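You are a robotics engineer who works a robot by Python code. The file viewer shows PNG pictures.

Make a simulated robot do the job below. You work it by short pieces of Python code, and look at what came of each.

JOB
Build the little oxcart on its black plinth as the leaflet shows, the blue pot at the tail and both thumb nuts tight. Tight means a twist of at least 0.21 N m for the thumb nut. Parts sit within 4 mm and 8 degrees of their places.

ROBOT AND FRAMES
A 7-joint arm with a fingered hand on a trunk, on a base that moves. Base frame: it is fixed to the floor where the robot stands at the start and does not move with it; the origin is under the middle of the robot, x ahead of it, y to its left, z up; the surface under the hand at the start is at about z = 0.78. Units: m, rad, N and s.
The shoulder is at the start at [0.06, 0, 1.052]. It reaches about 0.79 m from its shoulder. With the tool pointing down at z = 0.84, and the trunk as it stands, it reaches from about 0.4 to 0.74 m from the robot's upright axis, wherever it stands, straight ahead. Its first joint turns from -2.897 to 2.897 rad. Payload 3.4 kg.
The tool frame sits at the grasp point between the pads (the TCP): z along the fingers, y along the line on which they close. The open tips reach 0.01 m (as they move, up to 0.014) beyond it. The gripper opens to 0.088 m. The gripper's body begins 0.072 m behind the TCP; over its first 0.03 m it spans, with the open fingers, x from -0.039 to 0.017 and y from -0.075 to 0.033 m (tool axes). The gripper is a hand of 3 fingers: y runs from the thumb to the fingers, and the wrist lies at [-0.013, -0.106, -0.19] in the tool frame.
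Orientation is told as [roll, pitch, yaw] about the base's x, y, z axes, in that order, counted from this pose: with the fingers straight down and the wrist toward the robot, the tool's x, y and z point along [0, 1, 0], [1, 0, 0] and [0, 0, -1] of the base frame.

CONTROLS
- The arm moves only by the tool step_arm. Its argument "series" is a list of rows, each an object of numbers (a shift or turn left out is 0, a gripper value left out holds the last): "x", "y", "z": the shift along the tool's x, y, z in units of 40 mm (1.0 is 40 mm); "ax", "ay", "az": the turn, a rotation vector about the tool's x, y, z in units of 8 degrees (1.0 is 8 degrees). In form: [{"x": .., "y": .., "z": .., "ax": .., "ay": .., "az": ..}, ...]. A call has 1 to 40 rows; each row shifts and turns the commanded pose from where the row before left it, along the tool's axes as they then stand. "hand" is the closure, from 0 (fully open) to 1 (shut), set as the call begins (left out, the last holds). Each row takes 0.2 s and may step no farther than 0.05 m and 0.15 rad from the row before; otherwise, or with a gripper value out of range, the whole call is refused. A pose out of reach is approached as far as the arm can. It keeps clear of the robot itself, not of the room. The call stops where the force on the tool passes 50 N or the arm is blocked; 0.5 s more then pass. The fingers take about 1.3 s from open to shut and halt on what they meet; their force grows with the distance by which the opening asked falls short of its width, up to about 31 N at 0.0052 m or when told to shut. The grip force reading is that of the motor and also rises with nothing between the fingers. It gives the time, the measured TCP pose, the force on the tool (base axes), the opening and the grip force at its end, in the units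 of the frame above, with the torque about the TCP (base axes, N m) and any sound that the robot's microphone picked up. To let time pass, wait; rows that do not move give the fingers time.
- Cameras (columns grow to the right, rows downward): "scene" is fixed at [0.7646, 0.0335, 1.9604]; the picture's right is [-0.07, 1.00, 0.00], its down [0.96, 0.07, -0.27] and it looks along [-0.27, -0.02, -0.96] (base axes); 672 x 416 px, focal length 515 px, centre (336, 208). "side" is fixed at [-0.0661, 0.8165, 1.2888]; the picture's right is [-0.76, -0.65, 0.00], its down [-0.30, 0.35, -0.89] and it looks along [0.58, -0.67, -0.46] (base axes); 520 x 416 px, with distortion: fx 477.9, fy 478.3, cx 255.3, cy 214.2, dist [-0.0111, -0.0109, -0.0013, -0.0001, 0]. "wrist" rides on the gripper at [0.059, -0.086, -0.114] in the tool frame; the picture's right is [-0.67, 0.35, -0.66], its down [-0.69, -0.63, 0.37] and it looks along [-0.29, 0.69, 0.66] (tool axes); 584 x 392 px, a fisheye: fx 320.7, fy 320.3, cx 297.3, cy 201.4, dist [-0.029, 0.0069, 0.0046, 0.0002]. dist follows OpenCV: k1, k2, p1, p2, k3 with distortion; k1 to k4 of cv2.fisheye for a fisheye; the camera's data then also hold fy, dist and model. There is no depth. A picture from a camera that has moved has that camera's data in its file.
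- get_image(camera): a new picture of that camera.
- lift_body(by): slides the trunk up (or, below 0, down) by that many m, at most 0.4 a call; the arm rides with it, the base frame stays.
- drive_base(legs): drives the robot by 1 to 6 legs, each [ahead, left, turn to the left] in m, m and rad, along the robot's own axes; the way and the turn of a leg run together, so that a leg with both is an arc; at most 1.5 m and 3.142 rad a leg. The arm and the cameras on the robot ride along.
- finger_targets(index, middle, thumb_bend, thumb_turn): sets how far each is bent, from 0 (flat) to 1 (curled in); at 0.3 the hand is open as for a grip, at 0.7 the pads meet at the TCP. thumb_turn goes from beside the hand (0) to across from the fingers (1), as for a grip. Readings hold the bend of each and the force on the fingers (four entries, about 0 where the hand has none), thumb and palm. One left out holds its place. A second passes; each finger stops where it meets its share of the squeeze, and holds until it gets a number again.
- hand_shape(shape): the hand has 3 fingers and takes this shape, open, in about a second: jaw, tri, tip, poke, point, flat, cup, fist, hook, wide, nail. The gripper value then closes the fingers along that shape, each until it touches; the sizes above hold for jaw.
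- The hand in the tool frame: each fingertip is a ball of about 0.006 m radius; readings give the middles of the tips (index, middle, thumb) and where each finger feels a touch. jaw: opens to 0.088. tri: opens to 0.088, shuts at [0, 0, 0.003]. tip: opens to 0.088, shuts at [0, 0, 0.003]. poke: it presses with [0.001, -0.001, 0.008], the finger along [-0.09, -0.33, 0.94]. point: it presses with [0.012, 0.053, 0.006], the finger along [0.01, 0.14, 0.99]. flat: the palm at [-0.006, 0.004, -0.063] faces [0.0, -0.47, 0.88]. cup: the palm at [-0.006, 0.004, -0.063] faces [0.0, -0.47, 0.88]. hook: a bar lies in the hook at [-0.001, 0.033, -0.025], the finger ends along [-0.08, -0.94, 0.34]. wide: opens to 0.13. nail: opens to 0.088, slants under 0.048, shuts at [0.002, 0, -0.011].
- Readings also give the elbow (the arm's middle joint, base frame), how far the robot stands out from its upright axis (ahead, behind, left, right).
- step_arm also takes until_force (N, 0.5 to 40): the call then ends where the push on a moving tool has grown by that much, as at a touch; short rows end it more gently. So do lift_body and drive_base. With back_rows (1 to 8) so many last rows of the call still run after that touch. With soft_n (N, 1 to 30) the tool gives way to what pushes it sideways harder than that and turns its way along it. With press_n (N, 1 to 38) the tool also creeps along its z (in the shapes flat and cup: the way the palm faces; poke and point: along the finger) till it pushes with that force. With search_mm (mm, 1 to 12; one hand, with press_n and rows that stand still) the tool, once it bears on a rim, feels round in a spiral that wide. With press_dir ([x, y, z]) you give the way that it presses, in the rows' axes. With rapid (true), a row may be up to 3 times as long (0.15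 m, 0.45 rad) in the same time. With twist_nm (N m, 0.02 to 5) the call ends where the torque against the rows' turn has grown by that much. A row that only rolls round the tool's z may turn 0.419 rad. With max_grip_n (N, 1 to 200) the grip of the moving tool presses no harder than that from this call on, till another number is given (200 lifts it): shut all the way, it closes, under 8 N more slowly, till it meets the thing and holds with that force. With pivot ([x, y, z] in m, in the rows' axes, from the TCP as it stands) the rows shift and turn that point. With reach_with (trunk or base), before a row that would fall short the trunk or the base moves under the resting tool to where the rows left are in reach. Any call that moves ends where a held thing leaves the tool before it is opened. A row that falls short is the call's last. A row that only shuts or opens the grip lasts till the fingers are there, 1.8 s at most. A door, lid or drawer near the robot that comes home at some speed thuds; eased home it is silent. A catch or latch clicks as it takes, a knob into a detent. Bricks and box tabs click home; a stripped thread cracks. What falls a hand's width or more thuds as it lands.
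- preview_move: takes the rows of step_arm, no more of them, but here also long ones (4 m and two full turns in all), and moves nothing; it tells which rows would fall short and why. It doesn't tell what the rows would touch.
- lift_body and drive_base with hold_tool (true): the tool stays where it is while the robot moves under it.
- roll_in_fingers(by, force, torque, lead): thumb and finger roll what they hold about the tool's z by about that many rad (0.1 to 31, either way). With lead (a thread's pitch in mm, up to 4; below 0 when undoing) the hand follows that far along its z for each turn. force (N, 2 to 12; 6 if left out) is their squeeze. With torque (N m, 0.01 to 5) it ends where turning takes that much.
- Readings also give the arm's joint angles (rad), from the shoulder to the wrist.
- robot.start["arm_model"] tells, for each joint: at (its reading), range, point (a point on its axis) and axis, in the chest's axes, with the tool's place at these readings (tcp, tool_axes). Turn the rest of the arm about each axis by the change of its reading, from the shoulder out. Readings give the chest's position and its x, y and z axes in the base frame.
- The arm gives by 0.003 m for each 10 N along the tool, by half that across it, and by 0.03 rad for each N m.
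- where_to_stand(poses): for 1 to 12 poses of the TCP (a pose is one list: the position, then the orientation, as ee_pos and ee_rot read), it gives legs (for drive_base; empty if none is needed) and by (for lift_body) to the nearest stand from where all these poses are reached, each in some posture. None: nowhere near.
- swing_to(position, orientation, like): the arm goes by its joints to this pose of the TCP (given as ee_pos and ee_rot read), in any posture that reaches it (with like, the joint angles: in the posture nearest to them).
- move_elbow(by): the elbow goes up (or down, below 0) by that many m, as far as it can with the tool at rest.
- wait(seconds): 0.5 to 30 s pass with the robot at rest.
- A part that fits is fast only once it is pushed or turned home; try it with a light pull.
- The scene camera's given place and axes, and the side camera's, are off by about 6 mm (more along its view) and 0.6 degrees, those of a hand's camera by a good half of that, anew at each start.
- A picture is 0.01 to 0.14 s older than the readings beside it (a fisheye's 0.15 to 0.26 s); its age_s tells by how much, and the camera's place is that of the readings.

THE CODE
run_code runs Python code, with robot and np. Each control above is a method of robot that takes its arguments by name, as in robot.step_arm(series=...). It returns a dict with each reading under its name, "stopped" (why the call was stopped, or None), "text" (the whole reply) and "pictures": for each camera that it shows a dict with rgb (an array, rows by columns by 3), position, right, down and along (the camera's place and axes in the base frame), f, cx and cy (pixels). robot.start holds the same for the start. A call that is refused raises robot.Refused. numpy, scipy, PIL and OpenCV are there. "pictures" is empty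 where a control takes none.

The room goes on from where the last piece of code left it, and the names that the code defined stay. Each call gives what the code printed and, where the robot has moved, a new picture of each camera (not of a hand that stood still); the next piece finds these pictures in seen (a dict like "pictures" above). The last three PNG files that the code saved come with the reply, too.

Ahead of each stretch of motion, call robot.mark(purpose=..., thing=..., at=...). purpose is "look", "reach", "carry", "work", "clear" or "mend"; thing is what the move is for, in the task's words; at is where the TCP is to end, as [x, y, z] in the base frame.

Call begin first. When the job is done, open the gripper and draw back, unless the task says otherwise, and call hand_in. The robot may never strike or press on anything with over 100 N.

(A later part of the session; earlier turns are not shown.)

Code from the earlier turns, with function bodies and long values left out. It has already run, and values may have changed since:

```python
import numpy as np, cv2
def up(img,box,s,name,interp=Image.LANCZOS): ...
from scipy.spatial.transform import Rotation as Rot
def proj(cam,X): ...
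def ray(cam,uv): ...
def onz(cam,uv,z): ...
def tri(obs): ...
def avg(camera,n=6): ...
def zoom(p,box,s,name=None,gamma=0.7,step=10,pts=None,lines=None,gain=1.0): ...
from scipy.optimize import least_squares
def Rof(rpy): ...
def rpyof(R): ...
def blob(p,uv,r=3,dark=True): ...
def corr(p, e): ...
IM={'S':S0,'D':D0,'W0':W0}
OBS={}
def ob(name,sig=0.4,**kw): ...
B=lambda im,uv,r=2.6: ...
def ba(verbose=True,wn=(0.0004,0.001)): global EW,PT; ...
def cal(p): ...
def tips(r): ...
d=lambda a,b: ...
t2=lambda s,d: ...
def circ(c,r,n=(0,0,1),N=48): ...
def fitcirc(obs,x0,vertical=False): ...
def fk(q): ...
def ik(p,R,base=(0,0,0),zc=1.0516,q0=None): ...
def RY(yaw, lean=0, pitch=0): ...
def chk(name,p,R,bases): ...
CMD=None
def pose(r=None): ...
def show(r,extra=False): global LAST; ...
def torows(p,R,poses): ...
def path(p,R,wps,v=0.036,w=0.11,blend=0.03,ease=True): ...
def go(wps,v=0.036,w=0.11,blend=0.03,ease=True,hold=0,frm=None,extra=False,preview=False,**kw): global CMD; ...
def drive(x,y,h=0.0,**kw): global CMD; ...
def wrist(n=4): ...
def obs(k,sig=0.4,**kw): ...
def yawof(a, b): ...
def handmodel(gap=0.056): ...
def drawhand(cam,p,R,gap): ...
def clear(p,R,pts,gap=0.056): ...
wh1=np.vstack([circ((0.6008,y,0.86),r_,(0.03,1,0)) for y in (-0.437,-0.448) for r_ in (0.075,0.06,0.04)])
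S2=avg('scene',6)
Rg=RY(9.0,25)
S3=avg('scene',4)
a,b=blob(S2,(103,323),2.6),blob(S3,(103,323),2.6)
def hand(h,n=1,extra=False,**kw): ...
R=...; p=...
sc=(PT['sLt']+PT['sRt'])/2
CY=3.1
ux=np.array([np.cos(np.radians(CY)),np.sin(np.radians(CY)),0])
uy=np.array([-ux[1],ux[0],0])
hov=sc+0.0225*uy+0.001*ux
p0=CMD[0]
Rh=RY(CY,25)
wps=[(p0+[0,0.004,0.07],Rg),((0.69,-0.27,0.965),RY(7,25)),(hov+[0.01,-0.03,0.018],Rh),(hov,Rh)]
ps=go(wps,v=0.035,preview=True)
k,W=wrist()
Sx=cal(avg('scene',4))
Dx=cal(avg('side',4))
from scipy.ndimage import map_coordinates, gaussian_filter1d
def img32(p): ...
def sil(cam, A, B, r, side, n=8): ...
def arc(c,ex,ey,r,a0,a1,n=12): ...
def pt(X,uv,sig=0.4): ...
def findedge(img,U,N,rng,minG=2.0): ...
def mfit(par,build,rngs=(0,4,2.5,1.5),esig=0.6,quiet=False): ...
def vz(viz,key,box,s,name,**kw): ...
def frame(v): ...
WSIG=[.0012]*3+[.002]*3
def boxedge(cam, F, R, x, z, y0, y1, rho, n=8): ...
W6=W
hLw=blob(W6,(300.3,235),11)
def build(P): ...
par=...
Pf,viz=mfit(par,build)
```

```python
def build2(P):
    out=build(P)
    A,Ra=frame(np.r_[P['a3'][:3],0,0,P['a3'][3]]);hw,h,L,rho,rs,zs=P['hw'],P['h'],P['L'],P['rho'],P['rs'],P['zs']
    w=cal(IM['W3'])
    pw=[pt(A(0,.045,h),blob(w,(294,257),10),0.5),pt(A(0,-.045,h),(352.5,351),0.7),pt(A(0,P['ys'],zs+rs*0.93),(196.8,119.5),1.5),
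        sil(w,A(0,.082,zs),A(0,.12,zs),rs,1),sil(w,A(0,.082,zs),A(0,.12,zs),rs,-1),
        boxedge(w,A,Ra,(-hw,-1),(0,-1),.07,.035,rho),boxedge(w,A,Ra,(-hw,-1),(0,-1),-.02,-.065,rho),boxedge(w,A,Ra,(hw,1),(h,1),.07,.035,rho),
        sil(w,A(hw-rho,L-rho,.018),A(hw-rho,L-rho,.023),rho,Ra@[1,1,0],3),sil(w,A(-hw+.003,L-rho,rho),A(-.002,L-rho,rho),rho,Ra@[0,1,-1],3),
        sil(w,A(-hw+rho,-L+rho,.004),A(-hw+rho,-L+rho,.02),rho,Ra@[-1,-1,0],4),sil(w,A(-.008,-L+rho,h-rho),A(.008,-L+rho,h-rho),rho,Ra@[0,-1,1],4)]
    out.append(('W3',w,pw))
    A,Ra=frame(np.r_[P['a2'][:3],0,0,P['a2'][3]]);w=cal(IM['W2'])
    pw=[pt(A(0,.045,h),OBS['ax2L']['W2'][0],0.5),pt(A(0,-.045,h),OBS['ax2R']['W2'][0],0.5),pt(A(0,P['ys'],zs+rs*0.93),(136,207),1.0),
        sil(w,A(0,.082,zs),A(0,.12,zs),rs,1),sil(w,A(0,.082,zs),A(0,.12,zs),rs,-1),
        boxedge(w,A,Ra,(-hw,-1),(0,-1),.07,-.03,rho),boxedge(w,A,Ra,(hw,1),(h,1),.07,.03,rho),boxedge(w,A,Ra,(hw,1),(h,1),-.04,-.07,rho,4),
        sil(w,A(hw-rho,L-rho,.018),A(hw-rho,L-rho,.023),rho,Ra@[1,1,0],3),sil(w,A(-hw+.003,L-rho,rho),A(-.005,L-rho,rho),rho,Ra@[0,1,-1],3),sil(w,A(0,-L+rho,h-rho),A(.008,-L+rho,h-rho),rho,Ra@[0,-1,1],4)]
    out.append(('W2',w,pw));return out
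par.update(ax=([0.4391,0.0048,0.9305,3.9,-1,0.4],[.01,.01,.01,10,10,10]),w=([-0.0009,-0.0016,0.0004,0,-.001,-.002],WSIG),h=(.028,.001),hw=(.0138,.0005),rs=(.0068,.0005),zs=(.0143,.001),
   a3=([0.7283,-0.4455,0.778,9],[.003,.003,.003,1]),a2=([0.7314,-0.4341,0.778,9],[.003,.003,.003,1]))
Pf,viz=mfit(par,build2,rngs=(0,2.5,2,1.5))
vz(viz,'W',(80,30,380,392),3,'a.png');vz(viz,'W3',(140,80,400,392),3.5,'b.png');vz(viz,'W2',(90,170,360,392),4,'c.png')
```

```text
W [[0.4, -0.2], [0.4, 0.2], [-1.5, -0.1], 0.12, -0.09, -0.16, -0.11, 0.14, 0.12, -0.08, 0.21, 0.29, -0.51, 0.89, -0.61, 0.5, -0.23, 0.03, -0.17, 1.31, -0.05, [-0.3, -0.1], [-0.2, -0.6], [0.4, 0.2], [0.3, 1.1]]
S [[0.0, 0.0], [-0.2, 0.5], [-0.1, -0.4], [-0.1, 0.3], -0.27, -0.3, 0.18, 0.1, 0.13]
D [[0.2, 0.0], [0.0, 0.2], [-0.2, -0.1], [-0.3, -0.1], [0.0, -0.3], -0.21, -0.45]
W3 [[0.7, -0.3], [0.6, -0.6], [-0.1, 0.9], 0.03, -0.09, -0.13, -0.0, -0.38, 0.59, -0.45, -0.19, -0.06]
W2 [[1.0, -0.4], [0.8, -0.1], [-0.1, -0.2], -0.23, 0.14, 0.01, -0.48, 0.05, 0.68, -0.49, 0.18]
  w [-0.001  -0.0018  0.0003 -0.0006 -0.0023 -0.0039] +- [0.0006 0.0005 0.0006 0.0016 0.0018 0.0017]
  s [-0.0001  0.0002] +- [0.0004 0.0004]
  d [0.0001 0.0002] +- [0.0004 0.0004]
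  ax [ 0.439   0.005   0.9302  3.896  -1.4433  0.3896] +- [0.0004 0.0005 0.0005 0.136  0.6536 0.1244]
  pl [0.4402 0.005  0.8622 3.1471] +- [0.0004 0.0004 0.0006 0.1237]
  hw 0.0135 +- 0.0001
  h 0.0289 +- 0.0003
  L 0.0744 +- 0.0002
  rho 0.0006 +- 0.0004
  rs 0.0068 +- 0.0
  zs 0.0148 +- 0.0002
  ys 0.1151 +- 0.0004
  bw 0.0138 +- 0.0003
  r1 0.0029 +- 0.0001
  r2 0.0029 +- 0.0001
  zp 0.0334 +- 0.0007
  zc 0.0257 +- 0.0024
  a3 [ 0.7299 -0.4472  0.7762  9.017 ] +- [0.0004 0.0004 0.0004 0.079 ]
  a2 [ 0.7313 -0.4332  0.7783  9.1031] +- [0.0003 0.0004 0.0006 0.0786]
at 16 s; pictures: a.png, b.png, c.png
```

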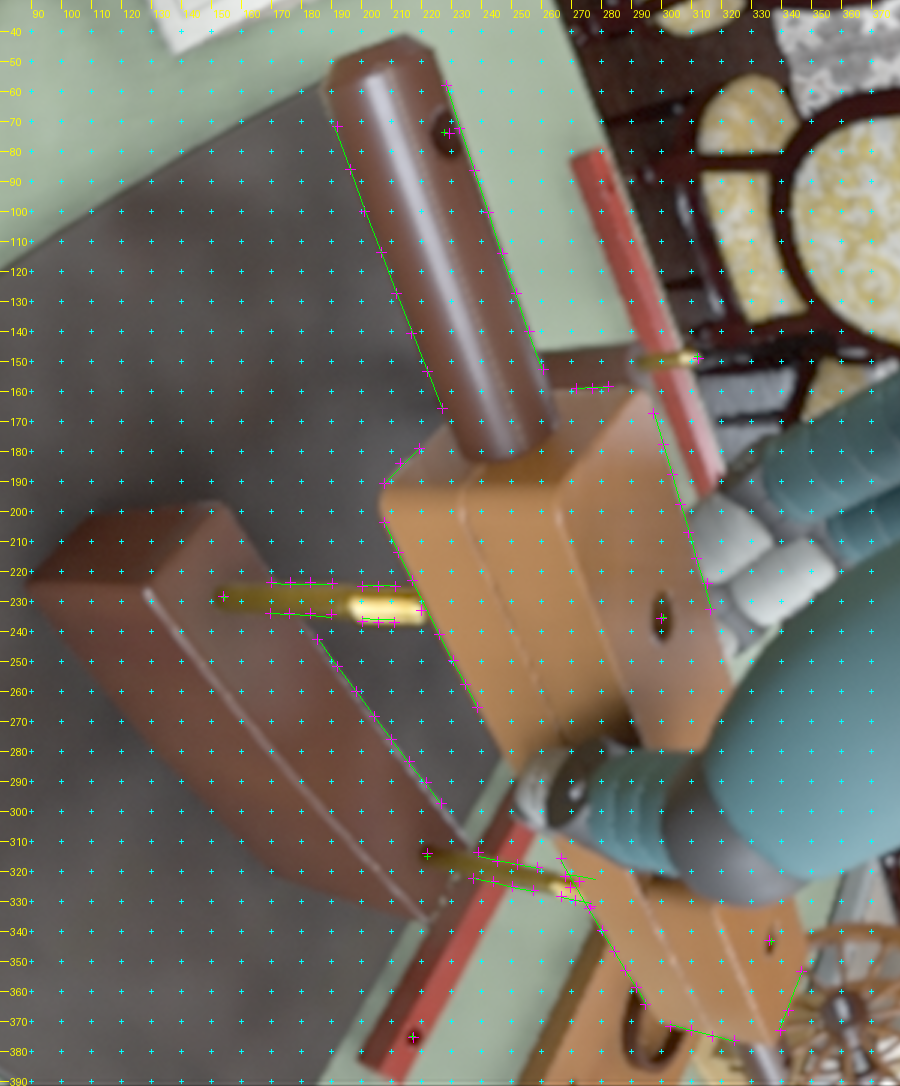

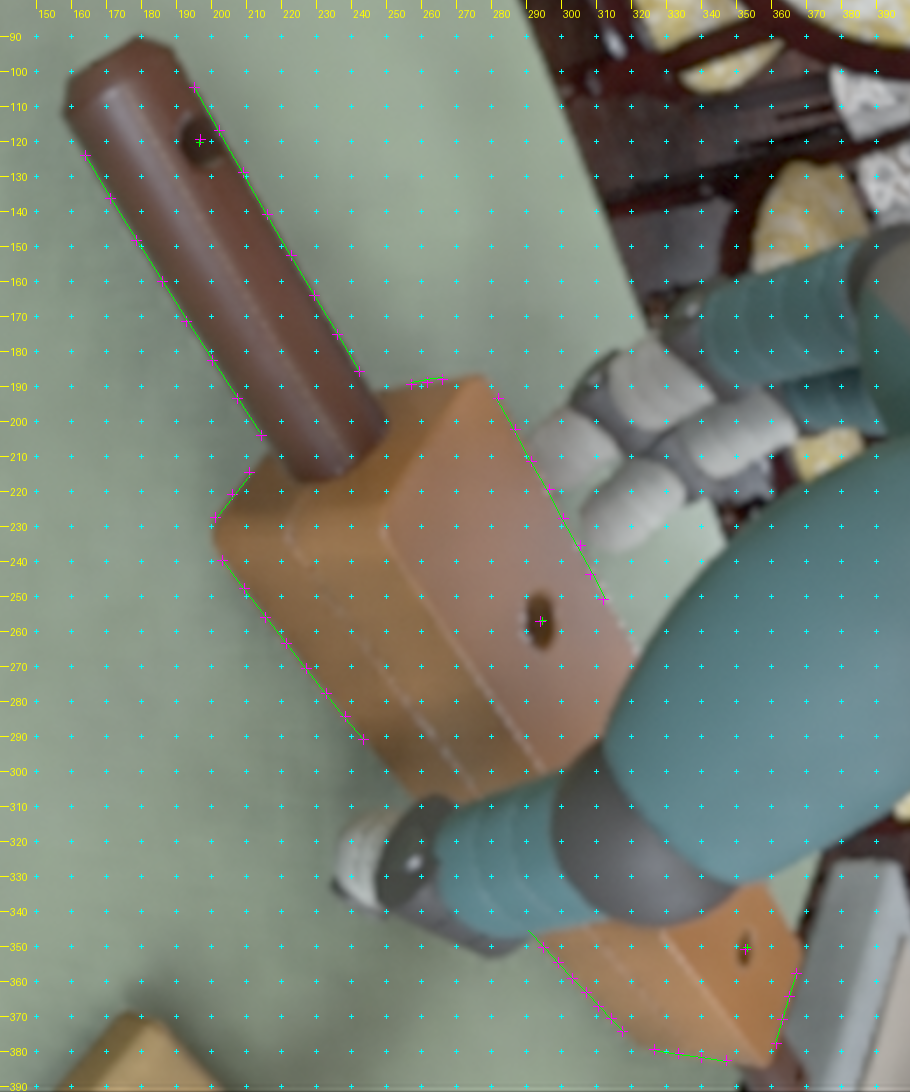

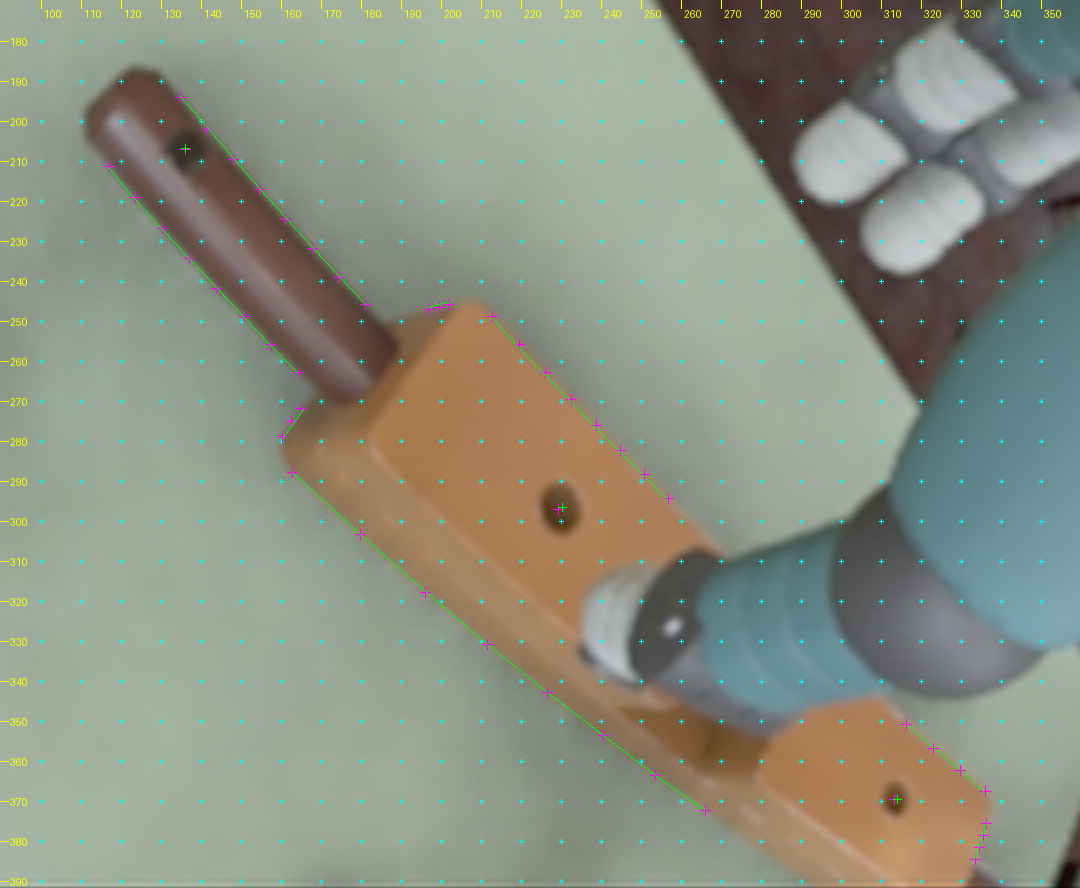

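```python
PL=Pf['pl'].copy();CY=float(PL[3]);AXD={k:Pf[k] for k in ('hw','h','L','rho','rs','zs','ys','bw','r1','r2','zp','zc')}
def carry_to(cur,tgt,base=None):
    # cur, tgt: object poses (x,y,z,r,p,y deg) -> new commanded tool pose
    p,R=base or CMD or pose();F,Ra=frame(cur);G,Rb=frame(tgt);dR=Rb@Ra.T
    return (G(0,0,0)+dR@(p-F(0,0,0)),dR@R)
tgt=np.array([PL[0],PL[1],0.9245,0,0,CY])
r=go([carry_to(Pf['ax'],tgt)],v=0.006,w=0.04)
print(r['finger forces'],r['fingertips'],r.get('touch'))
k,W=wrist();Sx=cal(avg('scene',4));Dx=cal(avg('side',4))
zoom(W,(60,30,460,392),3.6,'a.png',gamma=0.6)
zoom(Sx,(265,165,415,230),10,'b.png',gamma=0.6)
zoom(Dx,(265,115,375,235),11,'c.png',gamma=0.6)
```

```text
t 16.7 stop None pos [0.4394, 0.0282, 0.9414] rpy [-28.76   1.6    5.73] F [-0.1, 0.3, -0.2] T [0.03, -0.01, -0.01] gap 0.0178 grip 31.0 q [-1.59  0.46 -0.65  1.86 -0.63  0.94  1.11]
  rows 4 err mm [-1.3 -0.3  1.7] deg [ 0.06 -0.01 -0.03]
[19.4, 12.1, 0.0, 0.0, 31.6, 0.0] [[0.005, 0.0147, 0.0019], [-0.0093, 0.0161, 0.0025], [-0.0008, -0.0174, 0.0021]] [[0.0052, 0.0126, 0.0025], [-0.0088, 0.0125, 0.0027], [-0.001, -0.0154, 0.0015]]
at 17 s; pictures: scene, wrist, side, a.png, b.png, c.png
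```

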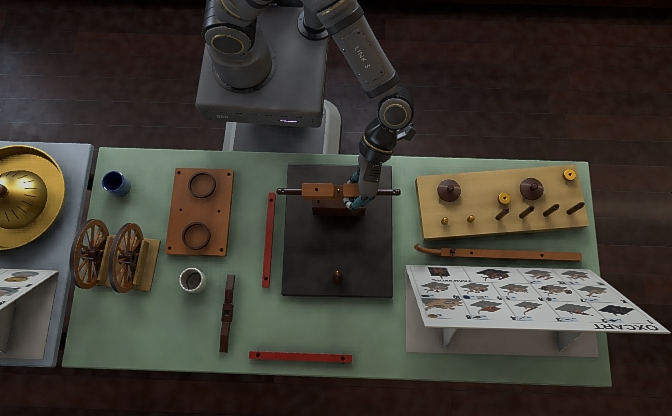

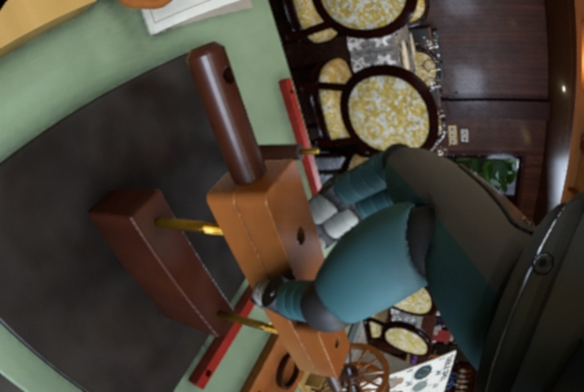

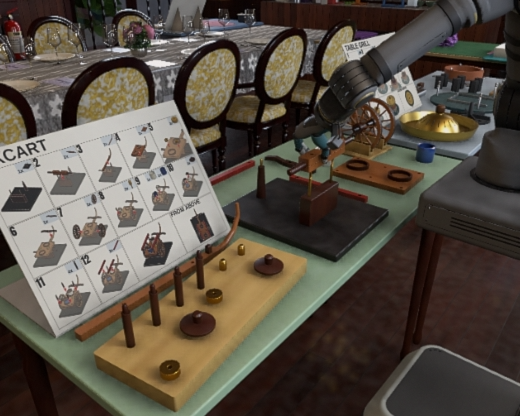

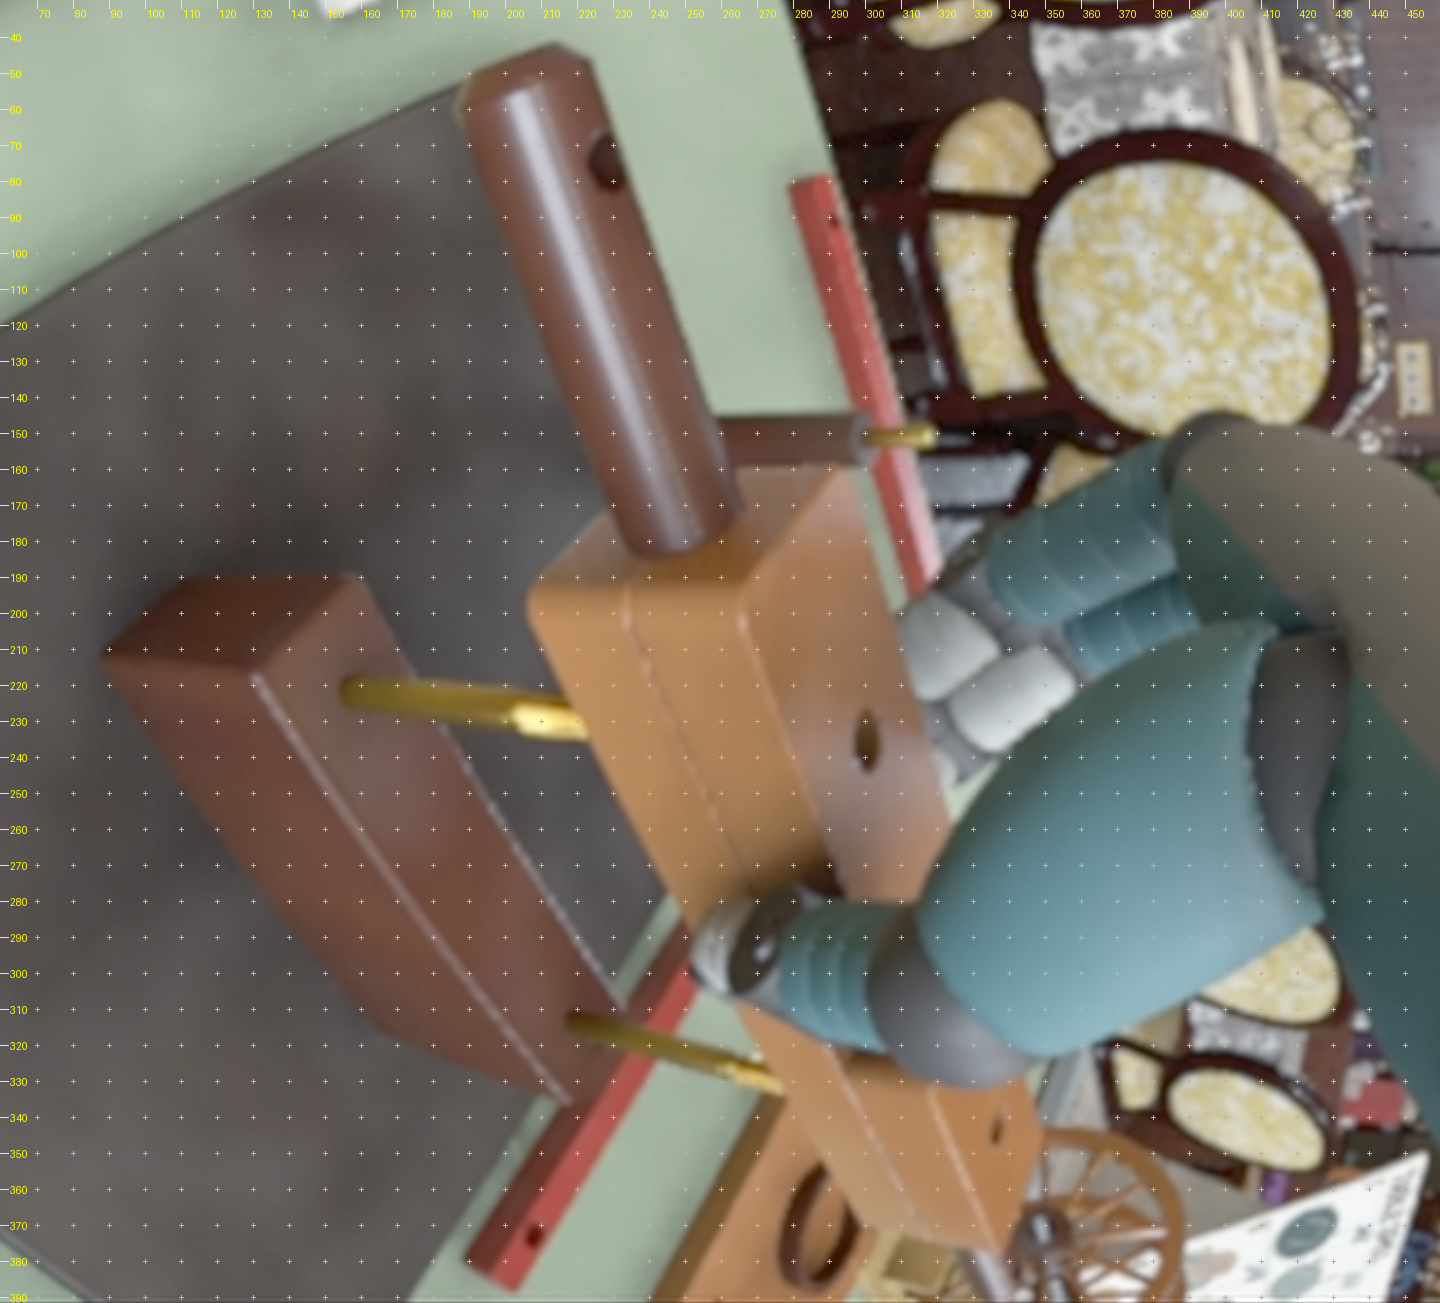

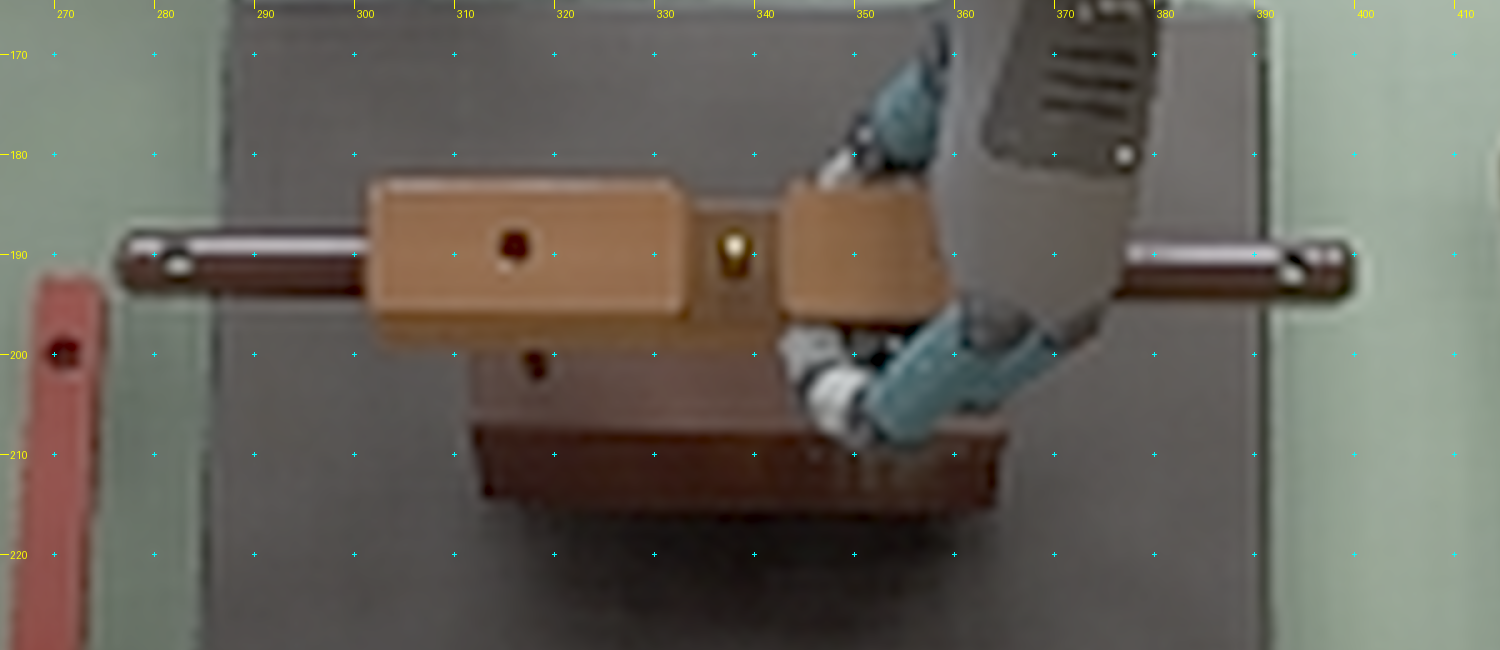

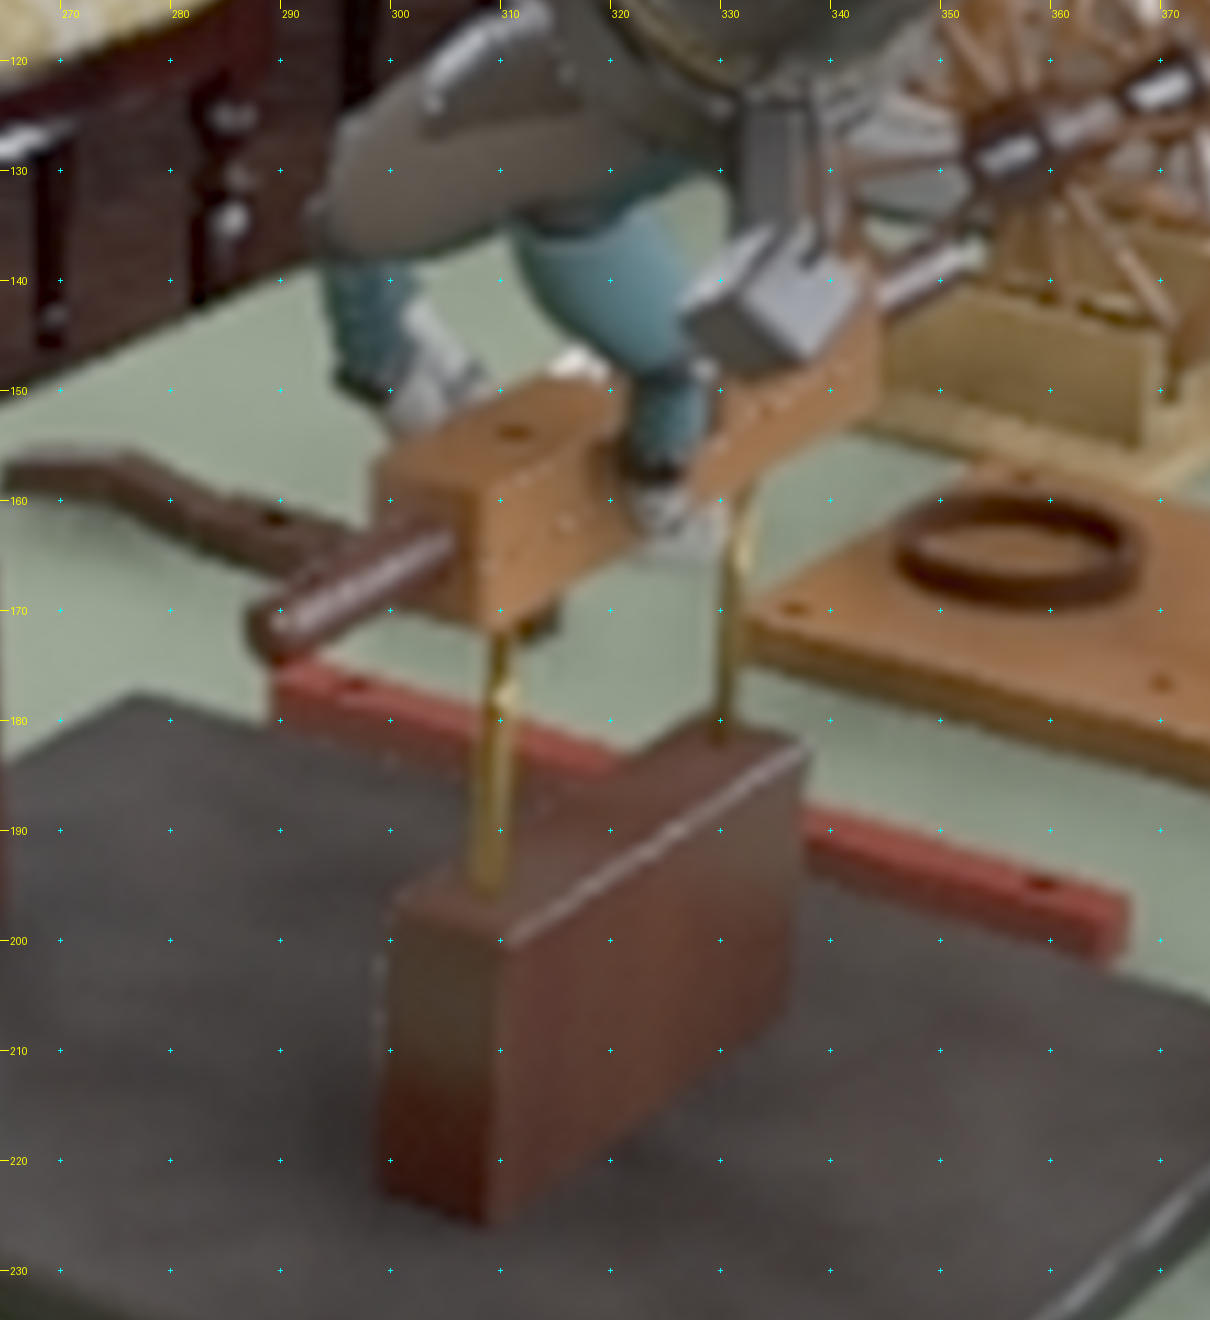

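```python
W7=W;hLw=blob(W7,(300.3,235),11)
def studs_w(w,Pl,r,zr=(.012,.034)):
    return [sil(w,Pl(0,y,zr[0]),Pl(0,y,zr[1]),r,s,5) for y in (.045,-.045) for s in (1,-1)]
def build(P):
    P={**AXD,**P}
    w=corr(W7,P['w']);A,Ra=frame(P['ax']);Pl,Rp=frame(np.r_[PL[:3],0,0,PL[3]])
    hw,h,L,rho,rs,zs=P['hw'],P['h'],P['L'],P['rho'],P['rs'],P['zs'];bw=P['bw']
    pw=[pt(A(0,.045,h),hLw,0.5),pt(A(0,-.045,h),(336.3,343.4),0.7),
        sil(w,A(0,.082,zs),A(0,.12,zs),rs,1),sil(w,A(0,.082,zs),A(0,.12,zs),rs,-1),
        boxedge(w,A,Ra,(-hw,-1),(0,-1),.07,.035,rho),boxedge(w,A,Ra,(-hw,-1),(0,-1),-.005,-.065,rho),boxedge(w,A,Ra,(hw,1),(h,1),.07,.035,rho),
        sil(w,A(hw-rho,L-rho,.018),A(hw-rho,L-rho,.023),rho,Ra@[1,1,0],3),sil(w,A(-hw+.003,L-rho,rho),A(-.002,L-rho,rho),rho,Ra@[0,1,-1],3),
        sil(w,A(-hw+rho,-L+rho,.004),A(-hw+rho,-L+rho,.02),rho,Ra@[-1,-1,0],4),sil(w,A(-.008,-L+rho,h-rho),A(.008,-L+rho,h-rho),rho,Ra@[0,-1,1],4)]
    pw+=studs_w(w,Pl,.0029)
    pw+=[boxedge(w,Pl,Rp,(bw,1),(0,1),.02,-.04,.0015),pt(PT['r1a'],blob(W7,(208,373.3),4.5),1.0),pt(PT['r2b'],(291.3,91.3),1.0),pt(Pl(.16,0,P['zp']),(319.5,151),1.0),pt(Pl(0,.045,0),(157,221.8),1.0),pt(Pl(0,-.045,0),(219,313.5),1.0)]
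    s=corr(Sx,np.r_[Pf['s'],0,0,0,0]);dd=corr(Dx,np.r_[Pf['d'],0,0,0,0])
    ps=[pt(A(0,-.045,h),blob(Sx,(316,189.2),2.8),0.25),pt(A(0,0,P['zc']),(338,189.3),0.6)]
    for sd_ in (1,-1): ps+=[sil(s,A(0,.085,zs),A(0,.108,zs),rs,sd_,5),sil(s,A(0,-.085,zs),A(0,-.108,zs),rs,sd_,5)]
    pd=[pt(A(0,.045,h),(311.2,153.8),0.4),boxedge(dd,A,Ra,(-hw,-1),(0,-1),.07,.03,rho,5),boxedge(dd,A,Ra,(-hw,-1),(0,-1),-.01,-.065,rho,5)]
    return [('W',w,pw),('S',s,ps),('D',dd,pd)]
P2,viz=mfit(dict(w=(np.zeros(6),WSIG),ax=(tgt,[.005,.005,.005,3,3,3])),build,rngs=(0,2.5,2,1.5))
A,Ra=frame(P2['ax']);Pl,Rp=frame(np.r_[PL[:3],0,0,PL[3]])
for y in (.045,-.045): print((A(0,y,0)-Pl(0,y,.058))*1000)
```

```text
W [[0.5, -0.0], [0.8, -0.7], 0.16, -0.12, -0.15, 0.14, 0.29, 0.0, -0.58, 0.52, 0.76, 0.09, 0.41, -0.78, -0.29, 0.13, [-2.0, 0.4], [1.6, 0.2], [1.2, 0.5], [1.2, -1.0], [-0.1, 0.3]]
S [[-0.1, -0.2], [-0.0, 0.4], -0.75, -1.04, 0.23, -0.6]
D [[0.0, -0.4], 0.03, -0.28]
  w [ 0.     -0.0019  0.0005  0.0006 -0.0006  0.003 ] +- [0.0004 0.0003 0.0004 0.0014 0.0017 0.0017]
  ax [ 0.4415  0.0041  0.926   0.1339 -0.1342  3.2251] +- [0.0003 0.0002 0.0003 0.1303 0.6259 0.1103]
[ 1.1747 -0.9814  5.9247]
[ 1.2975 -0.9743  5.7144]
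at 17 s; pictures: none, as the robot has not moved
```

```python
def steps(pts,R=None,frm=None,extra=False,hold=0,**kw):
    # pts: list of absolute commanded positions, one row each
    global CMD
    p,R_=frm or CMD or pose();ps=[(np.array(q,float),R_ if R is None else R) for q in pts]
    r=show(robot.step_arm(series=torows(p,R_,ps)+[{'x':0.0}]*hold,**kw),extra)
    CMD=ps[-1] if not (r['stopped'] or 'press_n' in kw or 'soft_n' in kw) else None
    print('  err mm',np.round((pose()[0]-ps[-1][0])*1000,1),'ff',r['finger forces'],'meanF',r.get('mean force'));return r
p0=CMD[0]+[-0.0011,0.0009,0]
zs_=[0.0015,0.003,0.0045,0.006,0.0075,0.009,0.011,0.013,0.016,0.02]
r=steps([p0-[0,0,z] for z in zs_],until_force=3,extra=True)
```

```text
t 19.5 stop stopped in row 10: the force on the tool changed by as much as was asked; the commanded pose now lies on the row's line, as far along as the tool got pos [0.4398, 0.0294, 0.9222] rpy [-28.99   1.78   5.67] F [-1.0, 3.2, -0.5] T [-0.05, -0.04, -0.04] gap 0.0172 grip 30.4 q [-1.58  0.5  -0.64  1.86 -0.62  0.91  1.14]
time_s: 19.5
ee_pos: [0.4398, 0.0294, 0.9222]
ee_rot: [-0.506, 0.031, 0.099]
contact_force: [-1.0, 3.2, -0.5]
torque: [-0.05, -0.04, -0.04]
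finger_gap: 0.0172
grip_force: 30.4
shape: jaw
bend: [0.61, 0.63, 0.58, 1.0]
finger forces: [19.0, 10.1, 0.1, 0.0, 30.6, 0.1]
fingertips: [[0.0036, 0.0161, 0.003], [-0.0086, 0.0136, 0.0028], [0.0028, -0.0186, 0.0018]]
touch: [[0.0043, 0.0136, 0.0026], [-0.0083, 0.0114, 0.0033], [0.0024, -0.0161, 0.002]]
joint angles: [-1.583, 0.501, -0.641, 1.864, -0.625, 0.906, 1.138]
elbow: [0.1507, -0.09, 1.264]
joints allow a turn about the tool's z of: [1.571, -2.967]
trunk travel left (down, up): [-0.525, 0.065]
robot x, y, heading: [0.0708, -0.2434, -0.0]
stands out: [0.415, 0.269, 0.397, 0.277]
chest position: [0.07, -0.2409, 1.0502]
chest axes: [[1.0, 0.0, 0.0008], [0.0, 1.0, -0.0015], [-0.0008, 0.0015, 1.0]]
stopped in row 10: the force on the tool changed by as much as was asked; the commanded pose now lies on the row's line, as far along as the tool got
  err mm [0.2 0.  2.5] ff [19.0, 10.1, 0.1, 0.0, 30.6, 0.1] meanF None
at 19 s; pictures: scene, wrist, side
```

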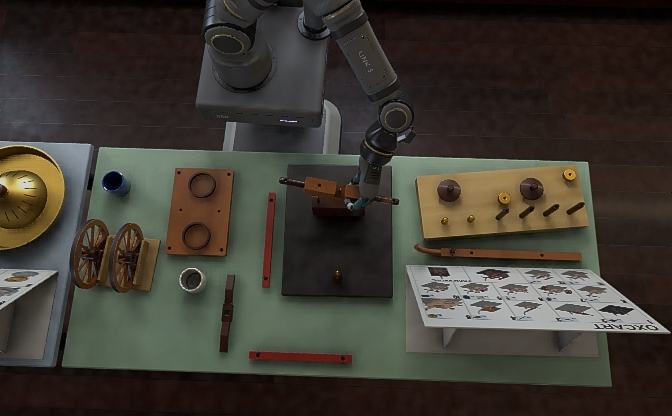

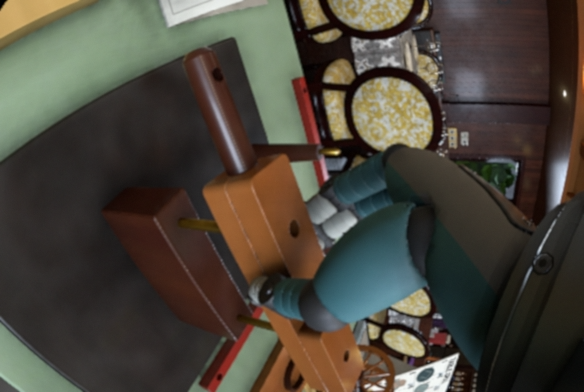

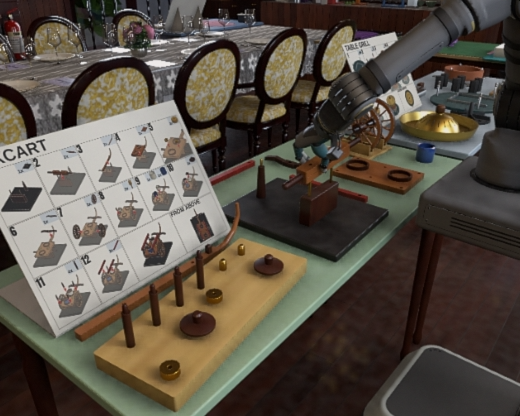

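```python
k,W=wrist();Sx=cal(avg('scene',4));Dx=cal(avg('side',4))
zoom(W,(60,30,460,392),3.6,'a.png',gamma=0.6)
zoom(Sx,(265,160,415,230),10,'b.png',gamma=0.6)
zoom(Dx,(265,115,375,235),11,'c.png',gamma=0.6)
```

```text
at 19 s; pictures: a.png, b.png, c.png
```

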